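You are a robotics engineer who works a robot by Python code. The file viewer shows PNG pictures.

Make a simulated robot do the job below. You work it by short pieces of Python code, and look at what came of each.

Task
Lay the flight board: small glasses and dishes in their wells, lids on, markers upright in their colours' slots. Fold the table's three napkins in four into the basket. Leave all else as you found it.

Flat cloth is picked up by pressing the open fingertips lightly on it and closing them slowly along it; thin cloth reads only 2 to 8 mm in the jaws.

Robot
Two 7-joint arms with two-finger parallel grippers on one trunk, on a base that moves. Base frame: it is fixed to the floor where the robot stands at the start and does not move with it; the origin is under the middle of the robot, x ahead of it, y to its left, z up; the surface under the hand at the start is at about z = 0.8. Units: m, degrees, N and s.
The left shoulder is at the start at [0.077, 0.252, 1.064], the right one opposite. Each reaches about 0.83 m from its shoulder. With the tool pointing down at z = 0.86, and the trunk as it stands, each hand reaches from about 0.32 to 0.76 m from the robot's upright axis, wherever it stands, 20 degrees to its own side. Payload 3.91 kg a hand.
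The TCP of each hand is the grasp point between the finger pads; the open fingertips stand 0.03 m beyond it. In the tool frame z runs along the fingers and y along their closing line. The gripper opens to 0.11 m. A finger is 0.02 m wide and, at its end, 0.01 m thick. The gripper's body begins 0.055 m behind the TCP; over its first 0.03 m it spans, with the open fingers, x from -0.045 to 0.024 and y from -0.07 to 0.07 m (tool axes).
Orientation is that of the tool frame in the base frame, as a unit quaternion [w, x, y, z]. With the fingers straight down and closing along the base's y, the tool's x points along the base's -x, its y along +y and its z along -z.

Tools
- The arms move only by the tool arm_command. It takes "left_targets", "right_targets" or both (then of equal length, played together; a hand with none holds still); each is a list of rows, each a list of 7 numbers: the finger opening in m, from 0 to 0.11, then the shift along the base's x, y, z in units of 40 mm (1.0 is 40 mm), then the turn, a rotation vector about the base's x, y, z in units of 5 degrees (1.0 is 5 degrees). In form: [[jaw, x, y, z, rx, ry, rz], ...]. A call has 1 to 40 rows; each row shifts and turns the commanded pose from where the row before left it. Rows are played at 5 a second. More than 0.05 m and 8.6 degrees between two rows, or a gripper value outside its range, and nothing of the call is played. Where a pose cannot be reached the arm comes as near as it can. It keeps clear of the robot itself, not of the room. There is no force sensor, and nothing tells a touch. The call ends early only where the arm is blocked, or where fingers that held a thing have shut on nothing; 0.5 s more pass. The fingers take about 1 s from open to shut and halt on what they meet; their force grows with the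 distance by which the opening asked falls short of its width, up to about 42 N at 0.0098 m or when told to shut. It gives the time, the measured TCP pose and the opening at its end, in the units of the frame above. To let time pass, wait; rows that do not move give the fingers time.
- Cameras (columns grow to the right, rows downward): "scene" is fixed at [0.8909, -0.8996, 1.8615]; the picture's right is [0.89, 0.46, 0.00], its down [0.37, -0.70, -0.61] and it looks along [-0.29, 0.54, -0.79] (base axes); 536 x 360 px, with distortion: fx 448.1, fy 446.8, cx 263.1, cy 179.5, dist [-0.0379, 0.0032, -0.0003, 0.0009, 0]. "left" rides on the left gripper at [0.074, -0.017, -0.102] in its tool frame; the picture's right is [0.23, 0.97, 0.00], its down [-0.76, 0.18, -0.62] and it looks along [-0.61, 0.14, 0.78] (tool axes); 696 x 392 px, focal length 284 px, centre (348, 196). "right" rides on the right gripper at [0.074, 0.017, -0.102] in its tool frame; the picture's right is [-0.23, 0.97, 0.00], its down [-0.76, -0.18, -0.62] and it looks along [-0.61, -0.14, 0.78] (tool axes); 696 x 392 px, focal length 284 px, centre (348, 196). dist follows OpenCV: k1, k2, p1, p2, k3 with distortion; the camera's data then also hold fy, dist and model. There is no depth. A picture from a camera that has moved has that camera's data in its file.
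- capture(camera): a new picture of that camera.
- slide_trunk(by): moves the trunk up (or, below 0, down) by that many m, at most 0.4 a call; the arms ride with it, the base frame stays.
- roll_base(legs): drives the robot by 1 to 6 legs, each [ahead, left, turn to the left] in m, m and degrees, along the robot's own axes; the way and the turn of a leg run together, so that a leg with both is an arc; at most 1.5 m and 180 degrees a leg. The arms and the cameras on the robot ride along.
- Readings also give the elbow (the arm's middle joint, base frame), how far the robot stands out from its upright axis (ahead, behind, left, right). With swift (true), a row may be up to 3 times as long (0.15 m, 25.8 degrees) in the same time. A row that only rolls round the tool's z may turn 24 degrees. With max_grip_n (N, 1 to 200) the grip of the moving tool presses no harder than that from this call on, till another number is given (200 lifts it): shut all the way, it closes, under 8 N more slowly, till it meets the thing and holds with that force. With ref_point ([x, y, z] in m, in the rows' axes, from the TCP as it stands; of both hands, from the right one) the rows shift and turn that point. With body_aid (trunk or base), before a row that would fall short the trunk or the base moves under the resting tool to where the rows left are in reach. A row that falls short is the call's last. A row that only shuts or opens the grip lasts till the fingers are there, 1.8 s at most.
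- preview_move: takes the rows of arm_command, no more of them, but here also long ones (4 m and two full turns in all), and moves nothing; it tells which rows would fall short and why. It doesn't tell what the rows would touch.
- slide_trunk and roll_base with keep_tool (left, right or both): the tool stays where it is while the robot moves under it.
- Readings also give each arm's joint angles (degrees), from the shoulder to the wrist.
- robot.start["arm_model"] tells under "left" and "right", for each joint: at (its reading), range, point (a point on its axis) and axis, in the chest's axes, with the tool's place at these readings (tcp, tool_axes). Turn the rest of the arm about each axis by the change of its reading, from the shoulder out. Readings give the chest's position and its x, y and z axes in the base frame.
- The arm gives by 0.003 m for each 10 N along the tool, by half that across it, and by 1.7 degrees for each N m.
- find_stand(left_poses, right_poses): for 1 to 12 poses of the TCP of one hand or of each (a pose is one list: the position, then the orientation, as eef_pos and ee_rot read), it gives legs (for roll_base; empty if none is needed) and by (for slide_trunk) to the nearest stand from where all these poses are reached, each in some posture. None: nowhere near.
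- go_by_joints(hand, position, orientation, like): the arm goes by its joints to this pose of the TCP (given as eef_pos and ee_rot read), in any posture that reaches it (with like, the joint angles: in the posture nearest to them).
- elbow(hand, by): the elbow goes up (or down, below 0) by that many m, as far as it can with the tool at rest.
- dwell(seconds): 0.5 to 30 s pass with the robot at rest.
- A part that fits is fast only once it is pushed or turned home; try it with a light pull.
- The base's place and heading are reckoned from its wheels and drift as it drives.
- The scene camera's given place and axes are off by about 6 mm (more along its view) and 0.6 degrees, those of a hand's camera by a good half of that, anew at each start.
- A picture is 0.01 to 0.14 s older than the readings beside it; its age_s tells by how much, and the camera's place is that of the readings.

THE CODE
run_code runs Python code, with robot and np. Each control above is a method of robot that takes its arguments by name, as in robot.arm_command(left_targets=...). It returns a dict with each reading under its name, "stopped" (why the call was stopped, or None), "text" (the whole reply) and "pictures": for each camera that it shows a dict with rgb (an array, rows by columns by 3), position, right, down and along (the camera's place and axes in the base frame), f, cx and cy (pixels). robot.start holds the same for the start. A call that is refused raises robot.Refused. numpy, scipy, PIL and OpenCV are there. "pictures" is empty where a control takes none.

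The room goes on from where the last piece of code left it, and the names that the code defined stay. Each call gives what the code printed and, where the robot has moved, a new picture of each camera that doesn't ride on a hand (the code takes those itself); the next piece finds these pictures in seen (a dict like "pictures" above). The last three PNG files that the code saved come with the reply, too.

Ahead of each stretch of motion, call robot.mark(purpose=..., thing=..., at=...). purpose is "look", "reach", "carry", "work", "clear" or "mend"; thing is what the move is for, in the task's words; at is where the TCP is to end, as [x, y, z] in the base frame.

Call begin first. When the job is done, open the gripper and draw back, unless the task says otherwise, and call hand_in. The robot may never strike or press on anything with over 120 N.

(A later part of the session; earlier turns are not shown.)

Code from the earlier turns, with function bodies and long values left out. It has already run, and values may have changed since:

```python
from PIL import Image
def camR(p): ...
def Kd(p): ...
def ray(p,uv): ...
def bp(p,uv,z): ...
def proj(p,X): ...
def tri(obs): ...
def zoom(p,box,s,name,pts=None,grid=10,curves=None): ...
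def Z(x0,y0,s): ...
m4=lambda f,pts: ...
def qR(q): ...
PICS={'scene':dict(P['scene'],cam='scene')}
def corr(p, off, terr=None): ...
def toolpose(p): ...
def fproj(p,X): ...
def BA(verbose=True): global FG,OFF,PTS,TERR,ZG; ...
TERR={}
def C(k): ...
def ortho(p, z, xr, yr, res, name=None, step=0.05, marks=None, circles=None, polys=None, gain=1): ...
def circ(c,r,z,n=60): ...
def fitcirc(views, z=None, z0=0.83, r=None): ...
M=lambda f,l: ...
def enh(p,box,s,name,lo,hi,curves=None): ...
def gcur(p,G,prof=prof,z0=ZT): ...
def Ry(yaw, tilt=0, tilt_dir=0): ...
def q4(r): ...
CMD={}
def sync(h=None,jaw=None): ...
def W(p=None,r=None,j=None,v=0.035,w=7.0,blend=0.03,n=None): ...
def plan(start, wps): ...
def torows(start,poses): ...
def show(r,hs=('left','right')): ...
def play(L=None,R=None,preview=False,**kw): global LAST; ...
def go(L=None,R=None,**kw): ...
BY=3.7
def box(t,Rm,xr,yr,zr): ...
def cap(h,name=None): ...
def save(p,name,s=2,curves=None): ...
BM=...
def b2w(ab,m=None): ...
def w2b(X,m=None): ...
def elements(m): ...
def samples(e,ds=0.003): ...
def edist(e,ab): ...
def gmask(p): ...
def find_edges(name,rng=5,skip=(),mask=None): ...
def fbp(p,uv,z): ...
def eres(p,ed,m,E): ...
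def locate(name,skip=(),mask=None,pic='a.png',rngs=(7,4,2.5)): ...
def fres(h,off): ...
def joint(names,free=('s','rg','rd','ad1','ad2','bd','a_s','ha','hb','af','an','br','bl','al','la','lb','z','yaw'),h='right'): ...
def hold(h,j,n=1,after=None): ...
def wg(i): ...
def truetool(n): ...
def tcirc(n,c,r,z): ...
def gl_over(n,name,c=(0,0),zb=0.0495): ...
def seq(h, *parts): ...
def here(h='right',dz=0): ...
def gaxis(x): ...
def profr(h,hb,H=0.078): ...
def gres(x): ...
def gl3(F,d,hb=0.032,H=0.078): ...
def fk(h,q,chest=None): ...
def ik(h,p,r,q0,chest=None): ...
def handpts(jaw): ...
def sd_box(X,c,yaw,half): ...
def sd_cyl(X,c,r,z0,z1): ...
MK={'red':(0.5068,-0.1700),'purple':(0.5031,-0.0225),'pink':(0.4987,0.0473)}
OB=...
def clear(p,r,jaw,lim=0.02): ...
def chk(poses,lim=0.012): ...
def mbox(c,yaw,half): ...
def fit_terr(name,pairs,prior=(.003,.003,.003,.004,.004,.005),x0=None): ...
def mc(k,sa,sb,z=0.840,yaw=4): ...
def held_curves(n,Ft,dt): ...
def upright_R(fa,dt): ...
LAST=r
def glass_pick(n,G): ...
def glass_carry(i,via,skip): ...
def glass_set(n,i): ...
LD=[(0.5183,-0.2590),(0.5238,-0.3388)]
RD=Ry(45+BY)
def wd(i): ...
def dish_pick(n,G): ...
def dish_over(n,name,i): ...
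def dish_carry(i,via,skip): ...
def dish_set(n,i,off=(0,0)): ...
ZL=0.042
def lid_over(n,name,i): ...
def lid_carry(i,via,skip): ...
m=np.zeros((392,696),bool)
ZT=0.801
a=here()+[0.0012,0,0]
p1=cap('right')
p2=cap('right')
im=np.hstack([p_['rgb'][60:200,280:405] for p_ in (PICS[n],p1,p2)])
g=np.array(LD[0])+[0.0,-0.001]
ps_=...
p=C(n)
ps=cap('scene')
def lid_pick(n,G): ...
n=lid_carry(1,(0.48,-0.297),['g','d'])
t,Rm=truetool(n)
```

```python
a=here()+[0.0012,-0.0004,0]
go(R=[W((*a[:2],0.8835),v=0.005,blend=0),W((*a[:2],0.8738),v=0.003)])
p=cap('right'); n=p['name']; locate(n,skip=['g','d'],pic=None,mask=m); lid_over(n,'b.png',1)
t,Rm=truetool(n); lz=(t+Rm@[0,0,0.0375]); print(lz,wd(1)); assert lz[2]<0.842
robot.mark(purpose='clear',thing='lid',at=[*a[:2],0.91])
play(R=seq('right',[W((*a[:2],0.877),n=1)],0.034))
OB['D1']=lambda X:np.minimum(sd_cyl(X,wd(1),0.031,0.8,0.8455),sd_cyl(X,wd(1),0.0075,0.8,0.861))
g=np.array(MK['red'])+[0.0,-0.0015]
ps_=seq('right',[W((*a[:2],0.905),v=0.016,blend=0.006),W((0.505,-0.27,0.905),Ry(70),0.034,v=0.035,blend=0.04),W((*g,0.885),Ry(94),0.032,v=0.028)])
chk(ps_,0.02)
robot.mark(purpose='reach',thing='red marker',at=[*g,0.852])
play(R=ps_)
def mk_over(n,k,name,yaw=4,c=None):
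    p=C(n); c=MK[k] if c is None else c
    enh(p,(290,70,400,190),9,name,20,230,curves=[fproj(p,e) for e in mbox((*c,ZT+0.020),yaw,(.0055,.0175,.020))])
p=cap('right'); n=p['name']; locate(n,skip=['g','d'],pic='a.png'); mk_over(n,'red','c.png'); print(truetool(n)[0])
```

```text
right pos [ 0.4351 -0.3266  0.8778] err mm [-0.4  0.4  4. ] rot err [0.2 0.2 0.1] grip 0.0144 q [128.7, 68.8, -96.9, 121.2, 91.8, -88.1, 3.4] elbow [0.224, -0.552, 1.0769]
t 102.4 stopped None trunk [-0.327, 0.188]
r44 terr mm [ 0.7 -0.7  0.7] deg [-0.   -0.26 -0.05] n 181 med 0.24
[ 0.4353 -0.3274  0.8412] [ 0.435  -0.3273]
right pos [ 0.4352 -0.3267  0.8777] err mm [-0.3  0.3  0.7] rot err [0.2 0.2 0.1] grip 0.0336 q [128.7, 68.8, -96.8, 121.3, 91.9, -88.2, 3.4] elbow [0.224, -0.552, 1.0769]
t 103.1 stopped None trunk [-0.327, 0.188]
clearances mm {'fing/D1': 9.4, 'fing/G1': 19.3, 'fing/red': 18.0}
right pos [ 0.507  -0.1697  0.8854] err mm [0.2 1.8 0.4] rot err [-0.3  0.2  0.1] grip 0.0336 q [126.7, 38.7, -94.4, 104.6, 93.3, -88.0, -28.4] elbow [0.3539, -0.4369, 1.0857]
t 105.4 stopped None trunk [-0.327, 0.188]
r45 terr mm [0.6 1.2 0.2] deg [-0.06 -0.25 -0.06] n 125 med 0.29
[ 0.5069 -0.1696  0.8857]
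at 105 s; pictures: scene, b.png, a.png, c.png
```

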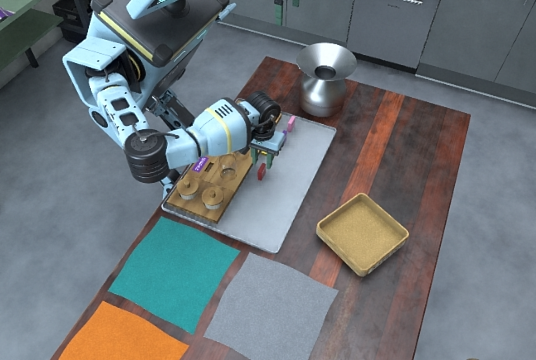

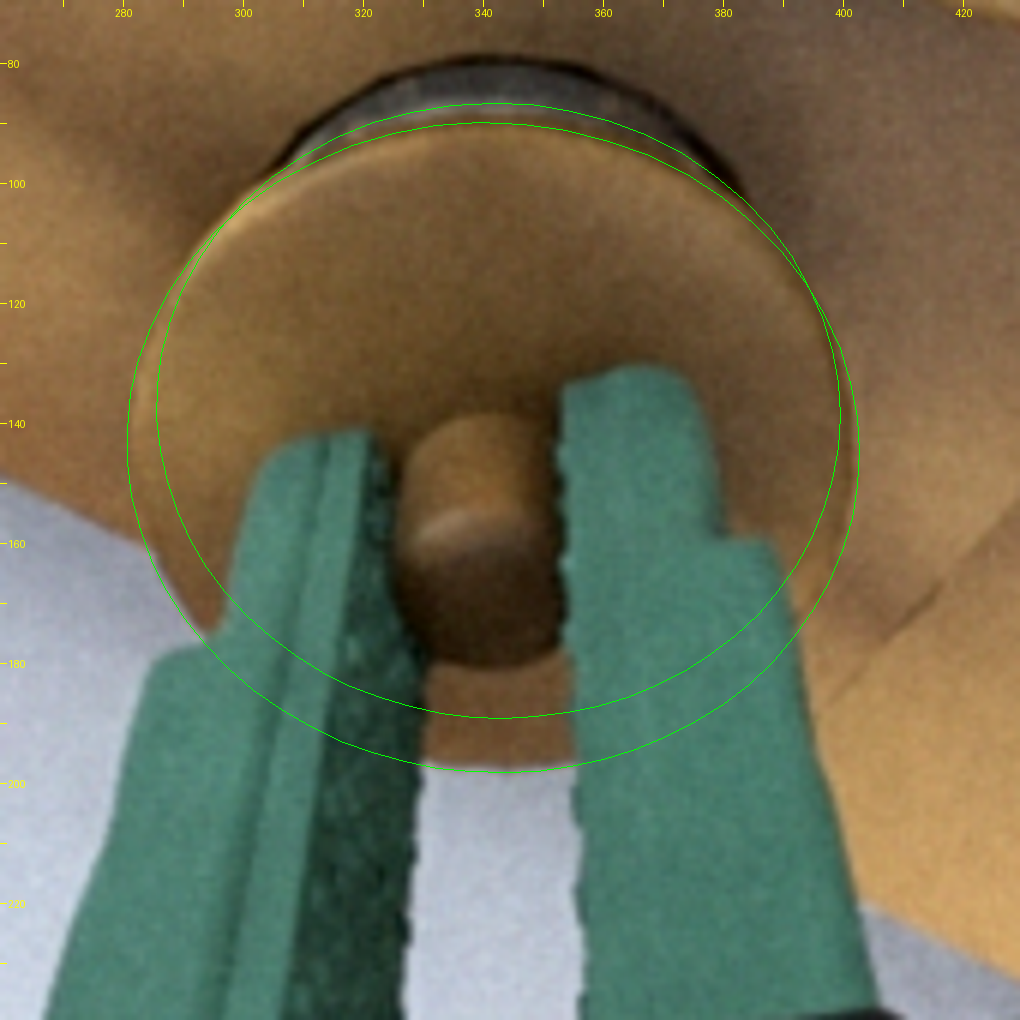

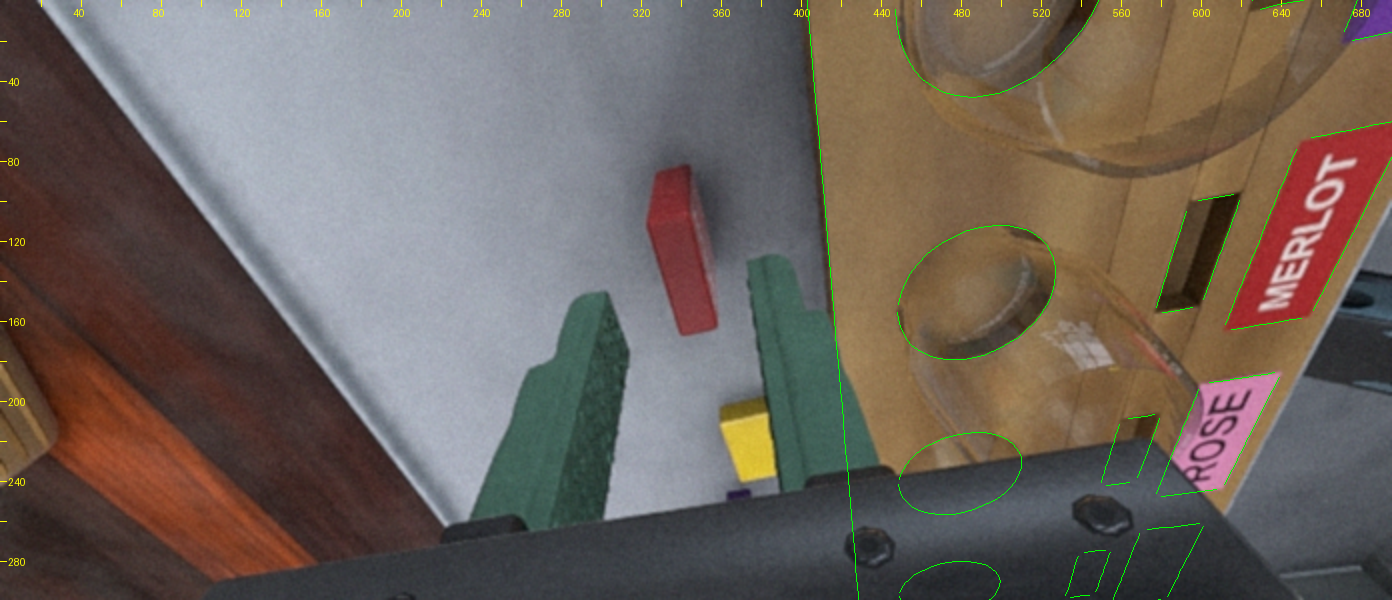

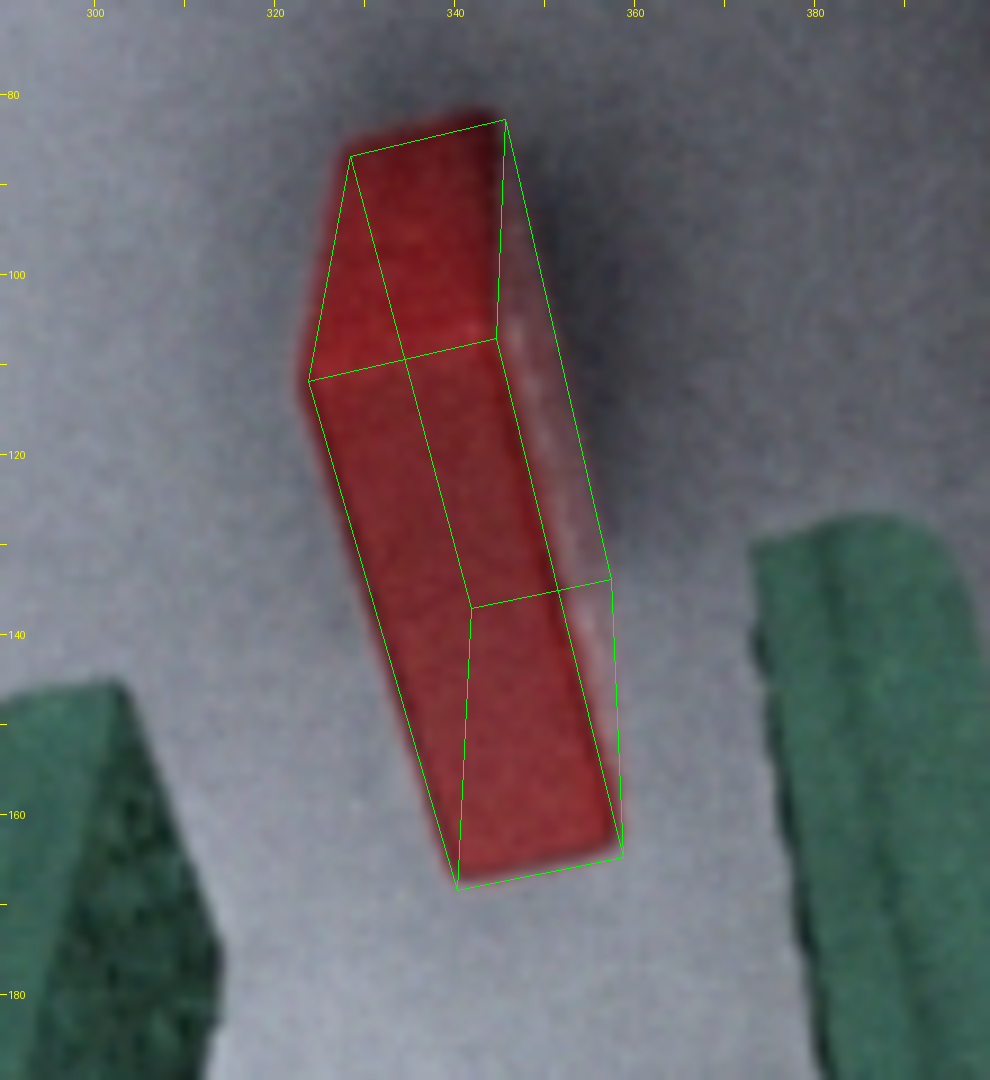

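```python
ZM=0.051
def slot(i): return b2w([BM['a_s'],i*BM['s']])[0,:2]
def mk_pick(n,G):
    dc=CMD['right'][0]-truetool(n)[0]; tg=np.r_[G,ZT+ZM]+dc
    play(R=seq('right',[W(tg+[0,0,0.018],j=0.028,v=0.012,blend=0),W(tg,j=0.024,v=0.01)],0.0,0.0,0.0),max_grip_n=25)
    w0=LAST['right_grip_width']; assert 0.007<w0<0.013
    return w0
def held_mk(n,c=(0,0),zb=None):
    t,Rm=truetool(n); zb=ZM if zb is None else zb
    return box(t,Rm,(c[0]-.0175,c[0]+.0175),(c[1]-.0055,c[1]+.0055),(zb-0.040,zb))
def slot_over(n,i,name,c=(0,0),zb=None):
    p=C(n); cv=[fproj(p,e) for e in held_mk(n,c,zb)]+[fproj(p,b2w([(BM['a_s']+sa*BM['ha'],i*BM['s']+sb*BM['hb']) for sa,sb in [(1,1),(1,-1),(-1,-1),(-1,1),(1,1)]]))]
    enh(p,(300,85,385,205),9,name,10,220,curves=cv)
def mk_carry(i,skip,corr_=(-0.001,0)):
    w=slot(i)+corr_; a=here(); RS=Ry(90+np.degrees(BM['yaw']))
    robot.mark(purpose='carry',thing='marker',at=[*w,0.86])
    ps_=seq('right',[W(a+[0,0,0.008],v=0.005,blend=0.004),W((*a[:2],0.962),v=0.028,blend=0.025),W((*w,0.962),RS,v=0.033,blend=0.02),W((*w,0.90),v=0.024,blend=0),W((*w,0.8755),v=0.012)])
    chk([(a_,b,0.011) for a_,b,c in ps_])
    mb=np.array([[x,y,ZM] for x in(-.0175,0,.0175) for y in(-.0055,.0055)])
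    print('marker clearance',{o:round(min(OB[o](b.apply(mb)+a_).min() for a_,b,c in ps_)*1000) for o in OB if o[0] in 'GD'})
    play(R=ps_)
    p=cap('right'); n=p['name']; m=np.zeros((392,696),bool); m[100:,315:365]=True
    locate(n,skip=skip,pic='a.png',mask=m); slot_over(n,i,'b.png')
    t,Rm=truetool(n); print('bottom',t+Rm@[0,0,ZM],'slot',slot(i),'yaw',np.degrees(np.arctan2(-Rm[0,1],Rm[1,1]))-90,np.degrees(BM['yaw'])); return n
del OB['red']
mk_pick(n,(0.5071,-0.1707))
n=mk_carry(1,['g','d'])
```

```text
right pos [ 0.5069 -0.1718  0.8517] err mm [-0.1  0.8  0.4] rot err [-0.1 -0.2  0.1] grip 0.0112 q [123.3, 39.1, -95.7, 104.9, 89.5, -85.0, -28.3] elbow [0.354, -0.4389, 1.0688]
t 108.0 stopped None trunk [-0.327, 0.188]
clearances mm {}
marker clearance {'G1': 33, 'G2': 58, 'G3': 25, 'G4': 135, 'D0': 142, 'D1': 122}
right pos [ 0.352  -0.1412  0.8766] err mm [-0.2  0.6  1.1] rot err [-0.1 -0.1  0.1] grip 0.0112 q [129.0, 41.2, -96.3, 136.0, 92.2, -85.1, 0.9] elbow [0.3451, -0.4489, 1.0921]
t 111.5 stopped None trunk [-0.327, 0.188]
r46 terr mm [ 1.1  0.5 -0.8] deg [-0.09 -0.07  0.06] n 103 med 0.23
bottom [ 0.3527 -0.1419  0.8248] slot [ 0.3532 -0.1418] yaw 3.5890864286577653 3.5866774901481486
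at 111 s; pictures: scene, a.png, b.png
```

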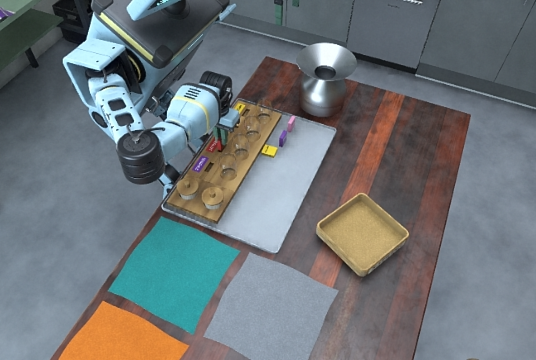

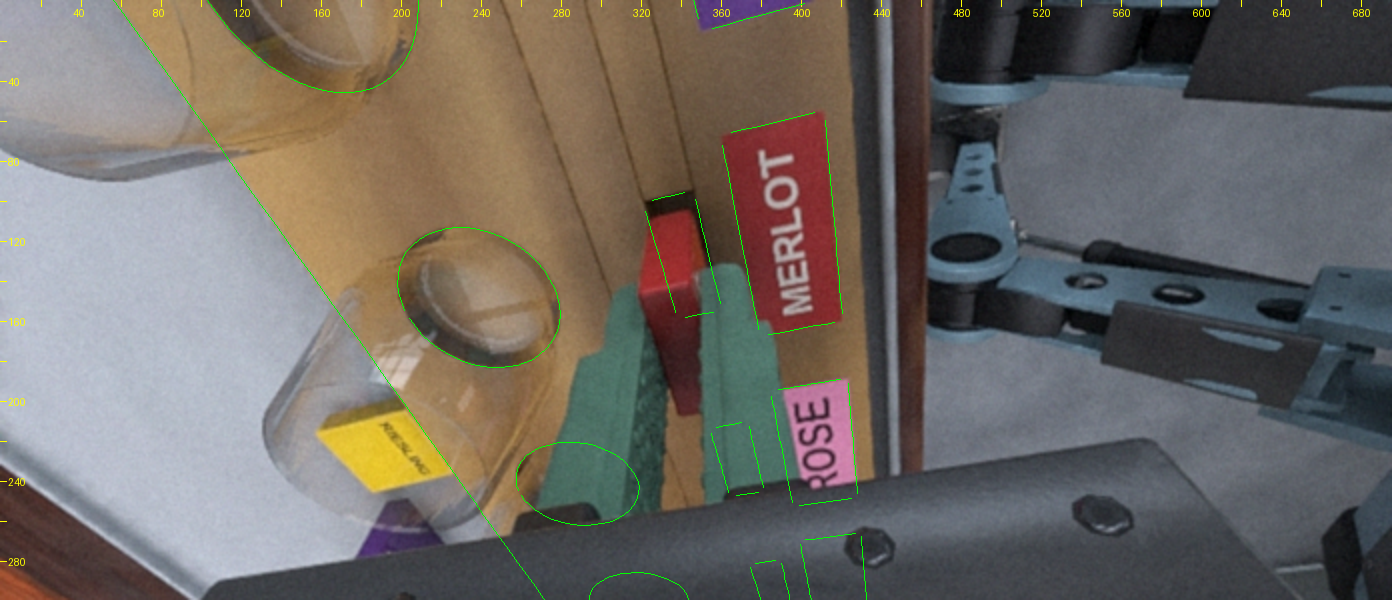

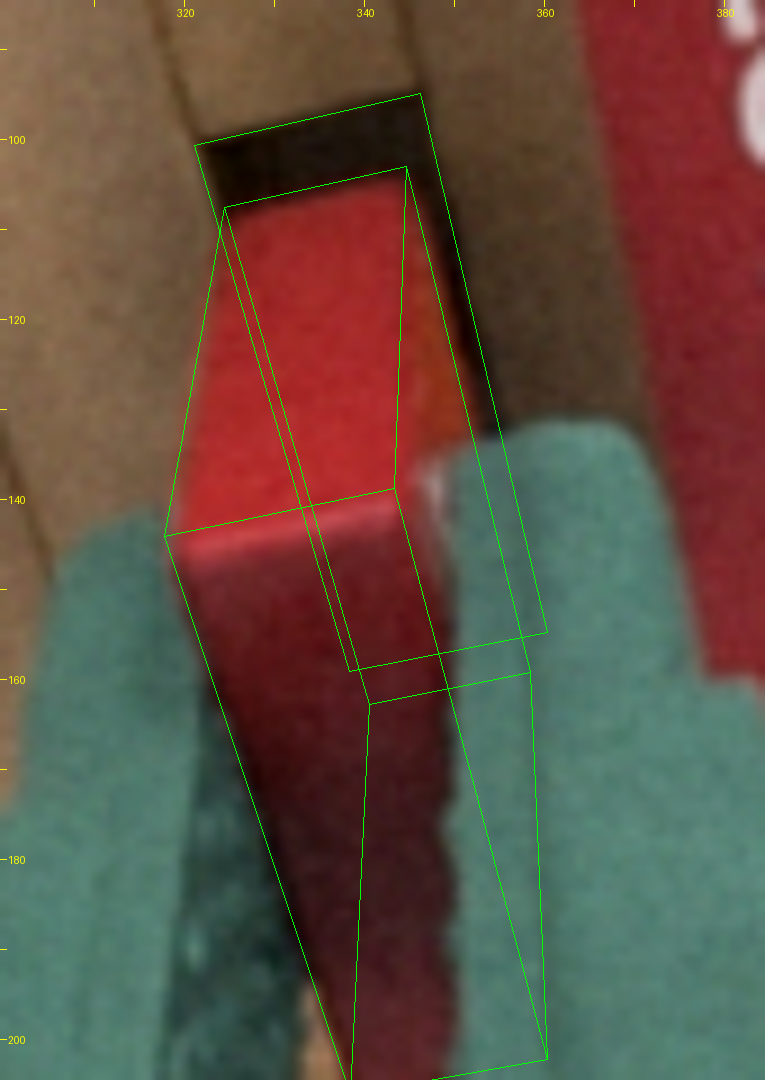

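```python
def mk_set(n,i,c=(0,0),zb=None):
    zb=ZM if zb is None else zb
    t,Rm=truetool(n); b=t+Rm@[c[0],c[1],zb]; dxy=slot(i)-b[:2]; a=here()+np.r_[dxy,0]; dz=b[2]-0.809
    go(R=[W(a-[0,0,dz-0.011],v=0.004,blend=0),W(a-[0,0,dz-0.004],v=0.0035)])
    e=LAST['right_eef_pos'][2]-CMD['right'][0][2]
    if e>0.0028:
        p=cap('right'); locate(p['name'],skip=['g','d'],pic='a.png'); slot_over(p['name'],i,'c.png',c,zb); raise Exception('held up')
    go(R=[W(a-[0,0,dz+0.001],v=0.003)])
    p=cap('right'); m=np.zeros((392,696),bool); m[100:,315:365]=True; locate(p['name'],skip=['g','d'],pic=None,mask=m); slot_over(p['name'],i,'c.png',c,zb)
    t,Rm=truetool(p['name']); b=t+Rm@[c[0],c[1],zb]; print('bottom',b,slot(i)); assert b[2]<0.8115
    robot.mark(purpose='clear',thing='marker',at=list(here(dz=0.08)))
    play(R=seq('right',0.021))
def to_marker(k,yaw=94):
    a=here(); g=np.array(MK[k])+[0.0003,-0.0015]
    ps_=seq('right',[W(a+[0,0,0.022],v=0.013,blend=0),W((*a[:2],0.94),v=0.028,blend=0.015),W((*g,0.94),Ry(yaw),0.032,v=0.038,blend=0.02),W((*g,0.885),v=0.022)])
    chk(ps_,0.012)
    robot.mark(purpose='reach',thing=k+' marker',at=[*g,0.852])
    play(R=ps_)
    p=cap('right'); n=p['name']; locate(n,skip=['g','d'],pic='a.png'); mk_over(n,k,'b.png'); print(truetool(n)[0]); return n
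mk_set(n,1,(-0.0004,0.0004))
OB['Mr']=lambda X:sd_box(X,(*slot(1),0.829),BY,[.006,.018,.0205])
n=to_marker('purple')
```

```text
right pos [ 0.3529 -0.1416  0.8641] err mm [-0.2  0.6  0.4] rot err [-0.1 -0.1  0.1] grip 0.0112 q [127.5, 41.2, -97.4, 135.8, 89.9, -84.5, 0.8] elbow [0.3461, -0.449, 1.084]
t 112.6 stopped None trunk [-0.327, 0.188]
right pos [ 0.3529 -0.1417  0.8606] err mm [-0.2  0.5  1.9] rot err [-0.2 -0.   0.1] grip 0.0112 q [127.0, 41.1, -97.7, 135.8, 89.3, -84.3, 0.9] elbow [0.3459, -0.4481, 1.082]
t 113.2 stopped None trunk [-0.327, 0.188]
r47 terr mm [ 1.1  0.6 -0.9] deg [-0.07 -0.14  0.03] n 91 med 0.22
bottom [ 0.3532 -0.1418  0.8087] [ 0.3532 -0.1418]
right pos [ 0.3529 -0.1418  0.8595] err mm [-0.2  0.4  0.8] rot err [-0.2 -0.   0.1] grip 0.0208 q [126.9, 41.1, -97.8, 135.8, 89.1, -84.3, 0.9] elbow [0.347, -0.4479, 1.0809]
t 113.8 stopped None trunk [-0.327, 0.188]
clearances mm {'fing/G3': 8.1, 'fing/Mr': 4.4}
right pos [ 0.5029 -0.0232  0.8858] err mm [-0.5  0.8  0.8] rot err [-0.1  0.1 -0. ] grip 0.0312 q [128.0, 15.9, -95.2, 93.1, 95.4, -86.3, -17.3] elbow [0.4041, -0.3139, 1.0942]
t 116.9 stopped None trunk [-0.327, 0.188]
r48 terr mm [-0.7  1.4  1. ] deg [ 0.05 -0.51  0.  ] n 139 med 0.23
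[ 0.5018 -0.0229  0.887 ]
at 117 s; pictures: scene, c.png, a.png, b.png
```

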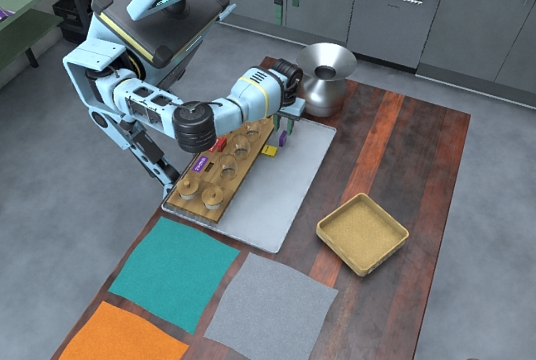

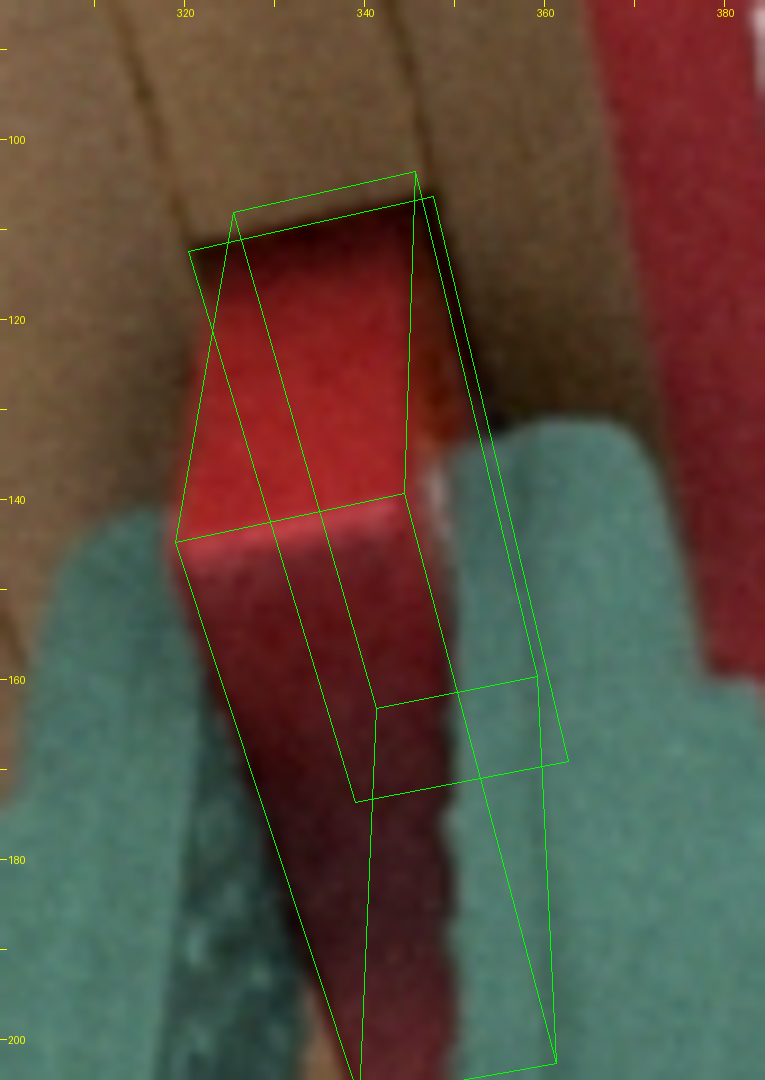

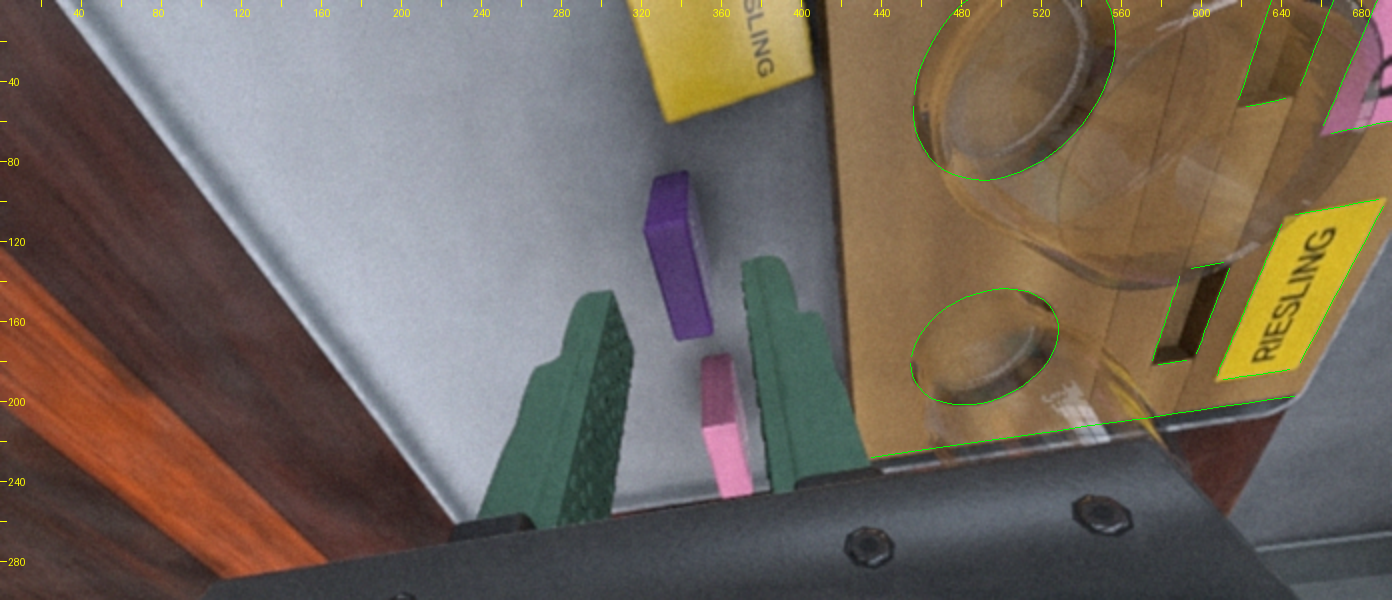

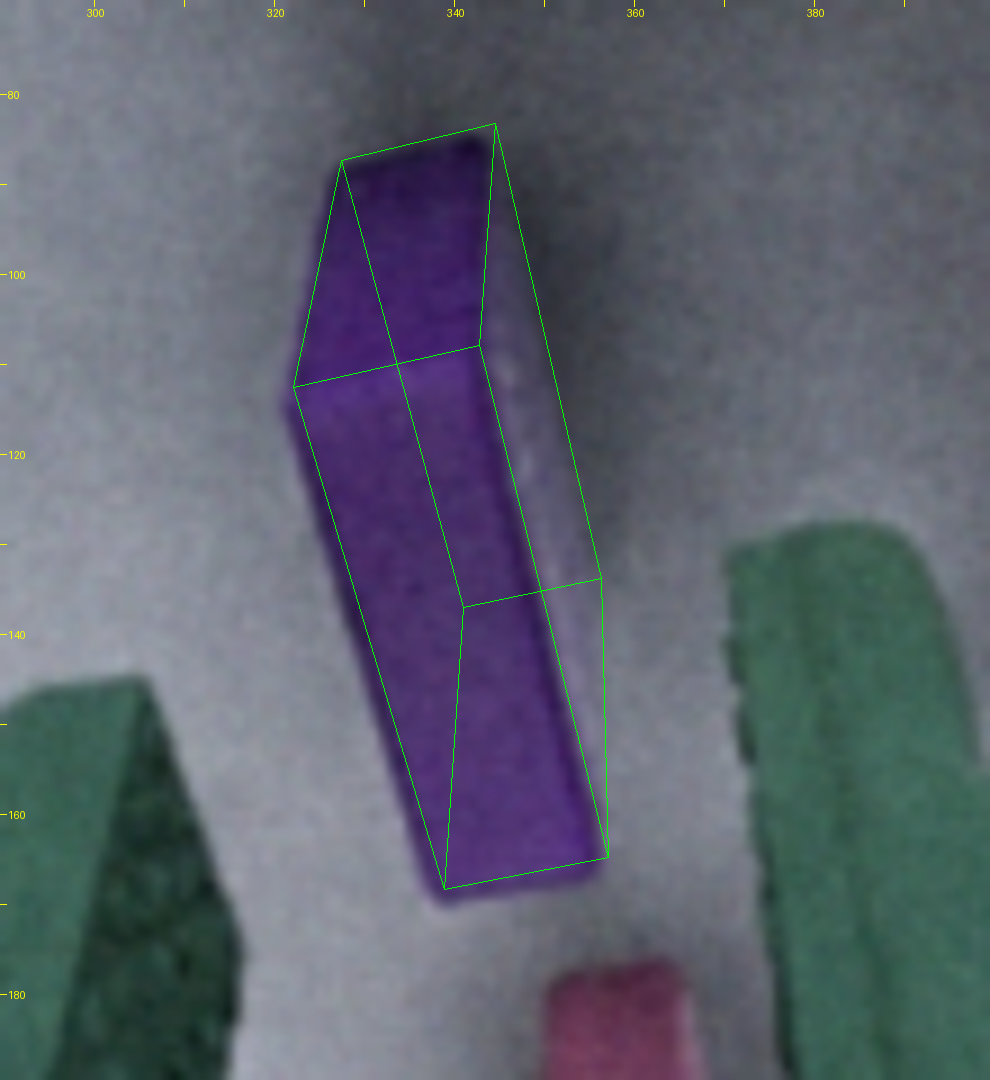

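```python
del OB['purple']
mk_pick(n,(0.5033,-0.0217))
n=mk_carry(0,['g','d','s1'],(-0.0004,0))
```

```text
right pos [ 0.5046 -0.022   0.8506] err mm [-0.3  0.8  0.6] rot err [-0.2 -0.  -0. ] grip 0.0112 q [124.6, 15.5, -96.8, 92.4, 92.0, -83.9, -17.3] elbow [0.405, -0.3121, 1.0731]
t 119.7 stopped None trunk [-0.327, 0.188]
clearances mm {}
marker clearance {'G1': 27, 'G2': 29, 'G3': 25, 'G4': 70, 'D0': 57, 'D1': 78}
right pos [ 0.3577 -0.2261  0.8763] err mm [-0.4  0.6  0.8] rot err [ 0.1  0.1 -0.1] grip 0.0112 q [126.7, 59.2, -94.3, 138.9, 91.3, -87.9, -14.0] elbow [0.2721, -0.5232, 1.0769]
t 123.7 stopped None trunk [-0.327, 0.188]
r49 terr mm [ 1.3  0.4 -0.7] deg [-0.47 -0.13  0.15] n 102 med 0.23
bottom [ 0.3585 -0.2269  0.8249] slot [ 0.3585 -0.2267] yaw 3.6157254449967695 3.5866774901481486
at 124 s; pictures: scene, a.png, b.png
```

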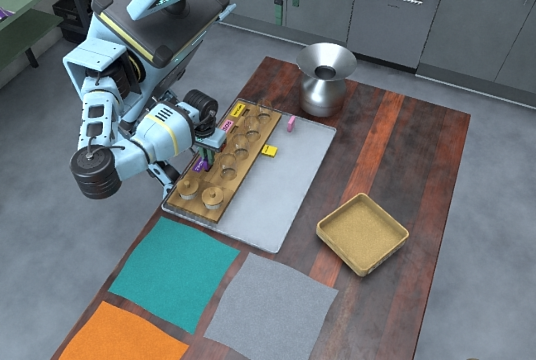

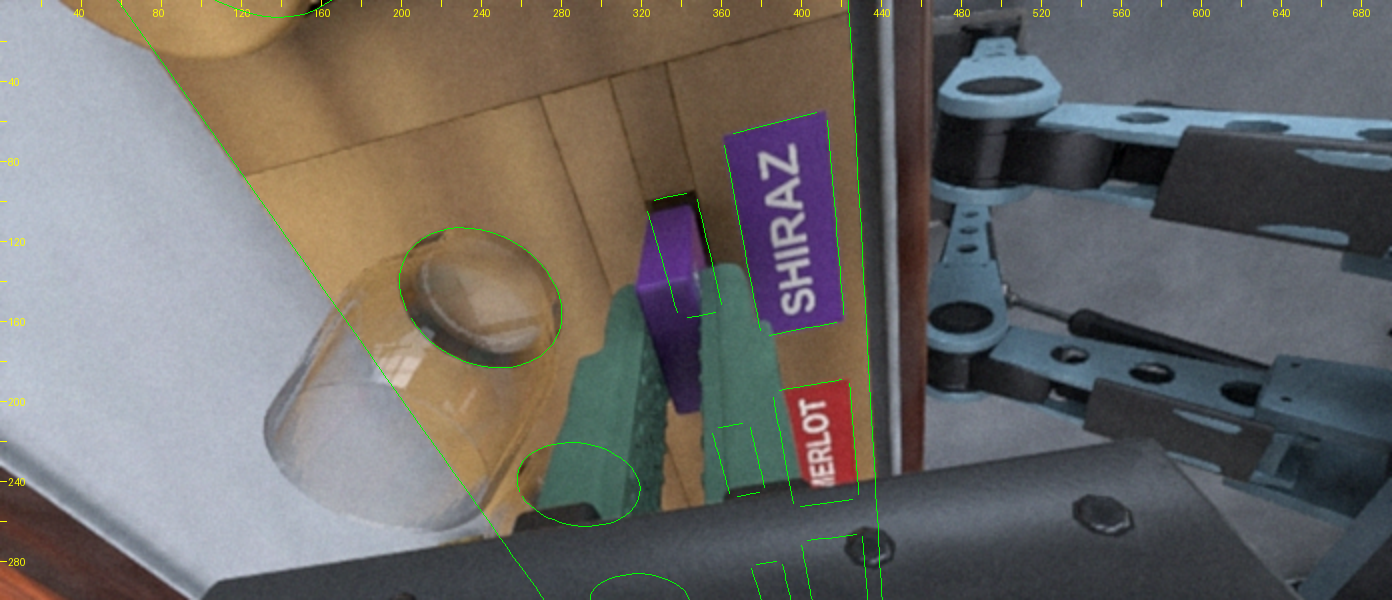

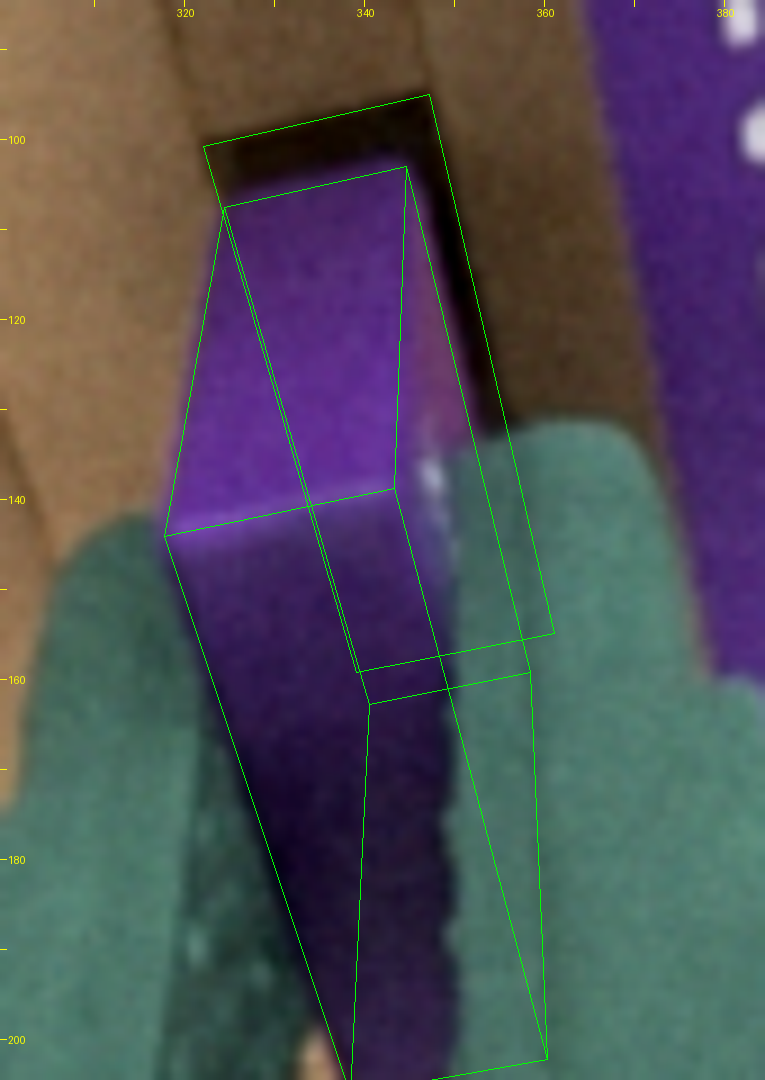

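```python
mk_set(n,0,(0.0004,0.0))
OB['Mp']=lambda X:sd_box(X,(*slot(0),0.829),BY,[.006,.018,.0205])
n=to_marker('pink')
```

```text
right pos [ 0.3577 -0.225   0.8642] err mm [-0.3  1.1  0.6] rot err [ 0.2  0.  -0.1] grip 0.0108 q [124.8, 58.9, -96.1, 138.6, 88.3, -86.4, -13.8] elbow [0.274, -0.5212, 1.074]
t 124.8 stopped None trunk [-0.327, 0.188]
right pos [ 0.3576 -0.2247  0.8595] err mm [-0.4  1.4  0.9] rot err [ 0.1  0.1 -0.1] grip 0.0108 q [124.2, 58.8, -96.5, 138.6, 87.5, -86.1, -13.7] elbow [0.274, -0.521, 1.072]
t 125.5 stopped None trunk [-0.327, 0.188]
r50 terr mm [ 1.7  0.4 -0.8] deg [-0.57 -0.09  0.09] n 88 med 0.21
bottom [ 0.3589 -0.2263  0.8079] [ 0.3585 -0.2267]
right pos [ 0.3576 -0.2247  0.8595] err mm [-0.4  1.4  0.9] rot err [ 0.1  0.1 -0.1] grip 0.0208 q [124.2, 58.8, -96.5, 138.6, 87.5, -86.1, -13.7] elbow [0.274, -0.521, 1.072]
t 126.1 stopped None trunk [-0.327, 0.188]
clearances mm {'fing/G1': 8.9, 'fing/Mp': 4.1}
right pos [0.4988 0.047  0.8858] err mm [-0.2  1.2  0.8] rot err [-0.2 -0.1 -0.2] grip 0.032 q [127.5, 4.3, -94.9, 83.5, 95.7, -86.5, -15.0] elbow [0.4099, -0.247, 1.0929]
t 129.6 stopped None trunk [-0.327, 0.188]
r51 terr mm [-0.3  1.2  0.4] deg [-0.03 -0.08 -0.1 ] n 71 med 0.23
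[0.4978 0.0474 0.886 ]
at 130 s; pictures: scene, c.png, a.png, b.png
```

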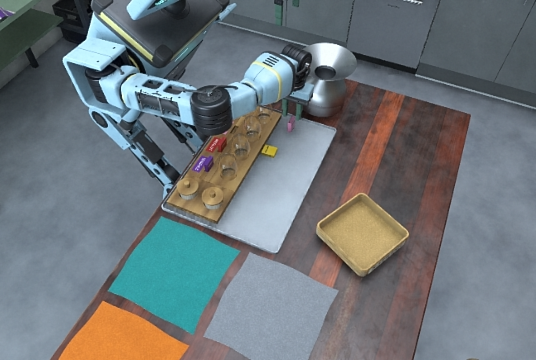

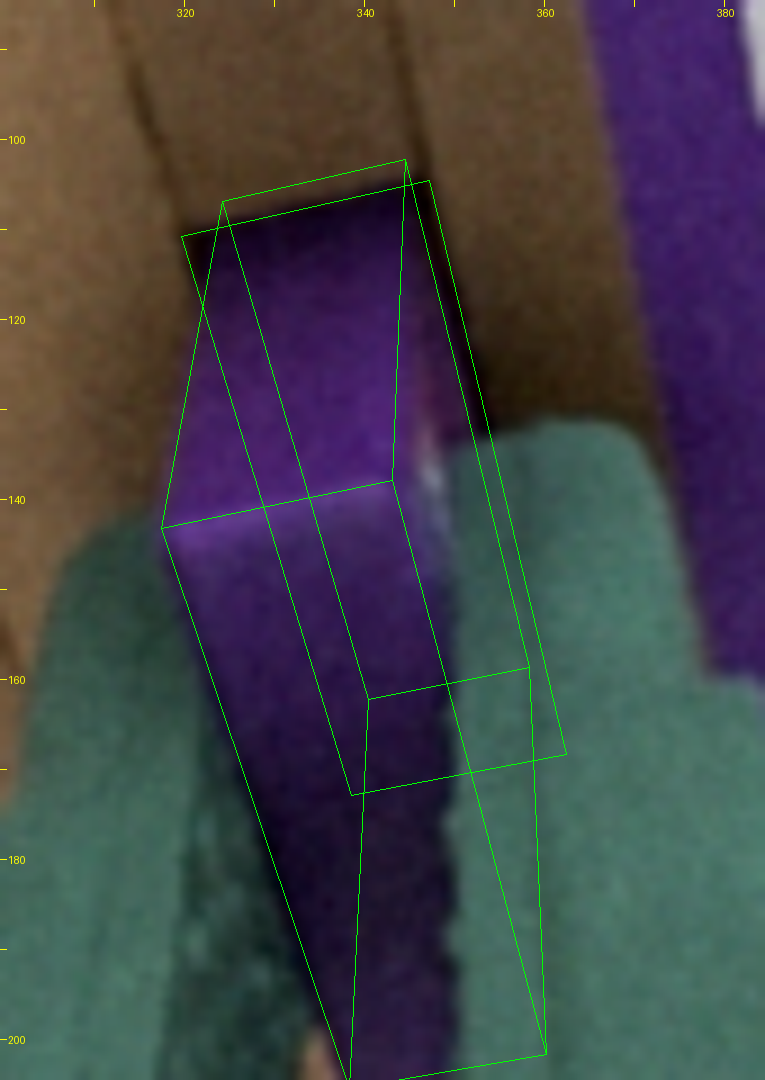

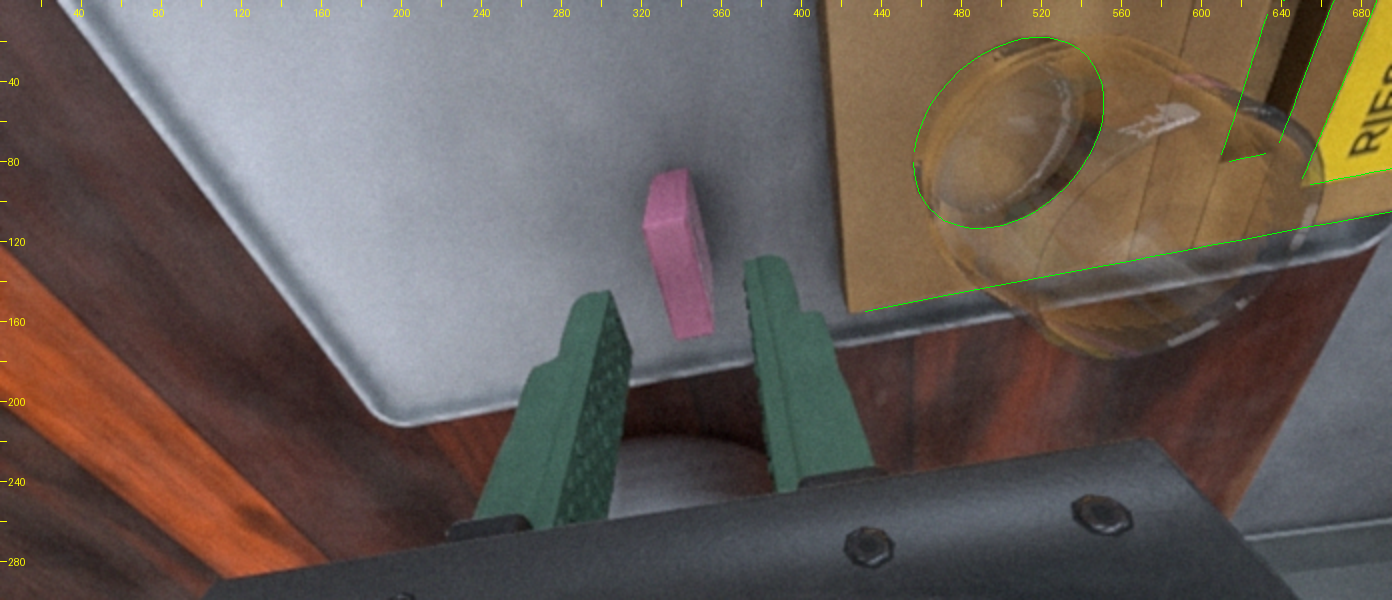

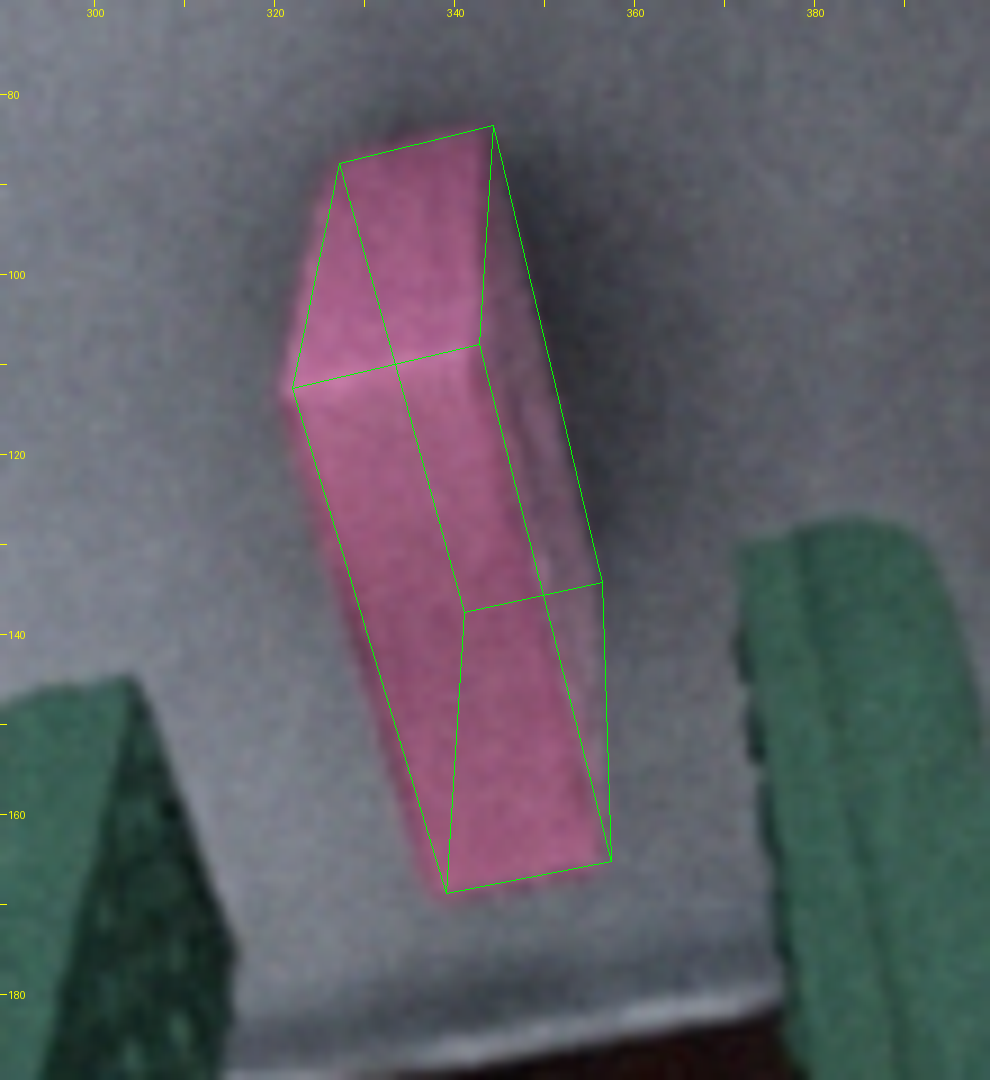

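```python
del OB['pink']
mk_pick(n,(0.4990,0.0474))
n=mk_carry(2,['g','d','s0','s1'],(-0.0002,-0.0003))
```

```text
right pos [0.5    0.0469 0.8517] err mm [-0.2  1.1  0.7] rot err [-0.   0.2  0.2] grip 0.0112 q [124.1, 4.3, -96.5, 83.1, 92.8, -84.0, -15.6] elbow [0.4107, -0.2469, 1.0731]
t 131.8 stopped None trunk [-0.327, 0.188]
clearances mm {}
marker clearance {'G1': 135, 'G2': 25, 'G3': 61, 'G4': 25, 'D0': 226, 'D1': 234}
right pos [ 0.3473 -0.057   0.8758] err mm [-0.4  0.3  0.3] rot err [-0.1  0.4 -0. ] grip 0.0112 q [128.2, 24.2, -95.2, 128.1, 93.0, -84.5, 9.9] elbow [0.3911, -0.361, 1.094]
t 135.4 stopped None trunk [-0.327, 0.188]
r52 terr mm [ 0.3  1.1 -1.1] deg [-0.04 -0.1   0.05] n 102 med 0.07
bottom [ 0.3473 -0.0569  0.8237] slot [ 0.3479 -0.057 ] yaw 3.618634807529034 3.5866774901481486
at 135 s; pictures: scene, a.png, b.png
```

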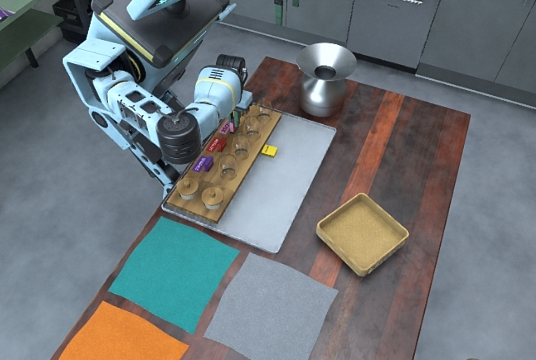

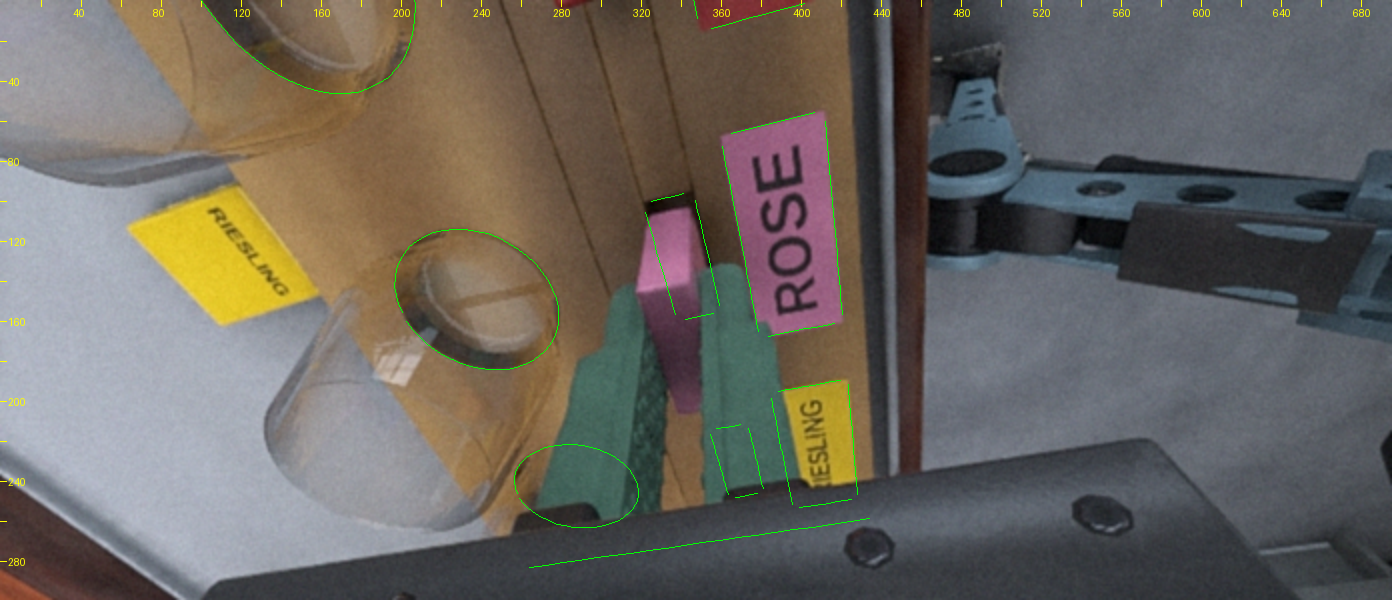

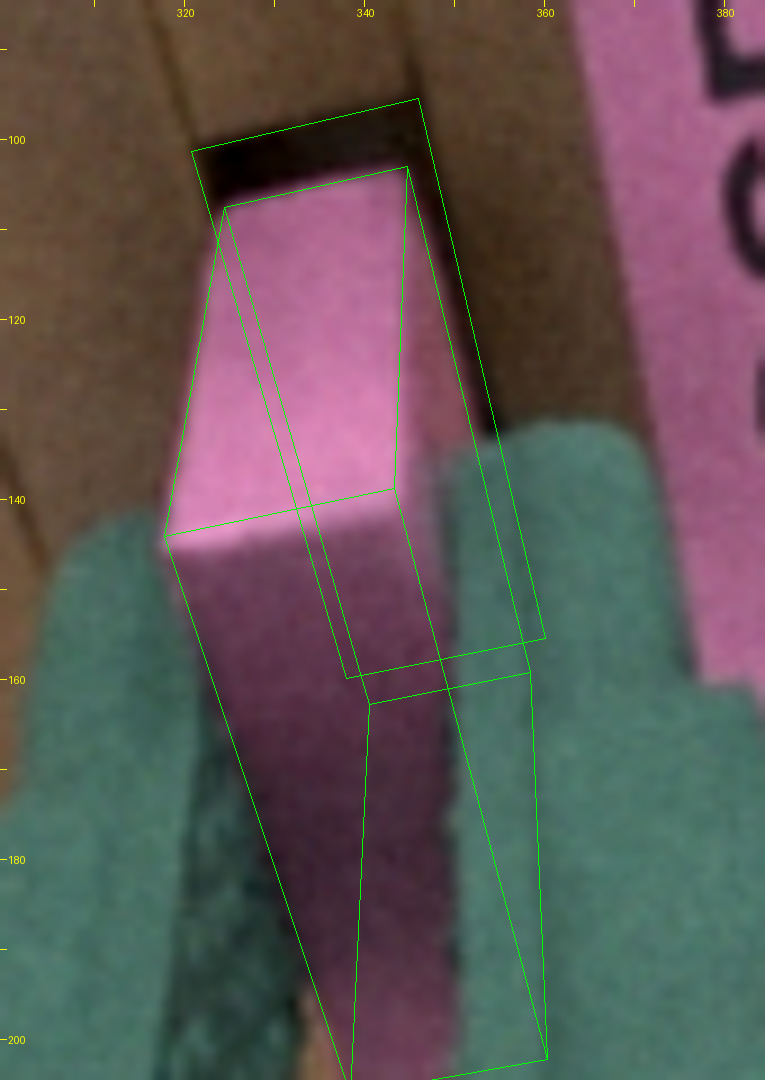

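```python
mk_set(n,2,(0.0,0.0002))
OB['Mk']=lambda X:sd_box(X,(*slot(2),0.829),BY,[.006,.018,.0205])
OB['yellow']=lambda X:sd_box(X,(0.4841,-0.0759,ZT+.0055),7,[.0205,.0175,.0055])
Y0=np.array([0.4841,-0.0759]); a=here()
ps_=seq('right',[W(a+[0,0,0.022],v=0.013,blend=0),W((*a[:2],0.94),v=0.028,blend=0.012),W((*Y0,0.935),Ry(25),0.054,w=8,blend=0.015),W((*Y0,0.875),Ry(7),v=0.02)])
chk(ps_,0.015); chk([(np.r_[Y0,ZT+0.032],Ry(7),0.05)],0.025)
robot.mark(purpose='mend',thing='tipped yellow marker',at=[*Y0,0.833])
play(R=ps_)
p=cap('right'); n=p['name']; locate(n,skip=['g','d'],pic=None); p=C(n)
enh(p,(220,0,470,200),5,'a.png',20,230,curves=[fproj(p,e) for e in mbox((*Y0,ZT+0.0055),7,(.020,.0175,.0055))]); print(truetool(n)[0])
```

```text
right pos [ 0.3483 -0.0565  0.8706] err mm [-0.1  0.9  5.8] rot err [0.1 0.2 0.1] grip 0.0112 q [128.3, 24.1, -96.6, 127.9, 92.2, -83.2, 9.8] elbow [0.3912, -0.361, 1.095]
t 136.2 stopped None trunk [-0.327, 0.188]
r53 terr mm [ 0.4  1.  -1. ] deg [-0.12 -0.1   0.03] n 103 med 0.19
Traceback (most recent call last):
  File "code57", line 2, in <module>
    mk_set(n,2,(0.0,0.0002))
    ~~~~~~^^^^^^^^^^^^^^^^^^
  File "code53", line 8, in mk_set
    p=cap('right'); locate(p['name'],skip=['g','d'],pic='a.png'); slot_over(p['name'],i,'c.png',c,zb); raise Exception('held up')
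                                                                                                       ^^^^^^^^^^^^^^^^^^^^^^^^^^
Exception: held up
at 136 s; pictures: scene, a.png, c.png
```

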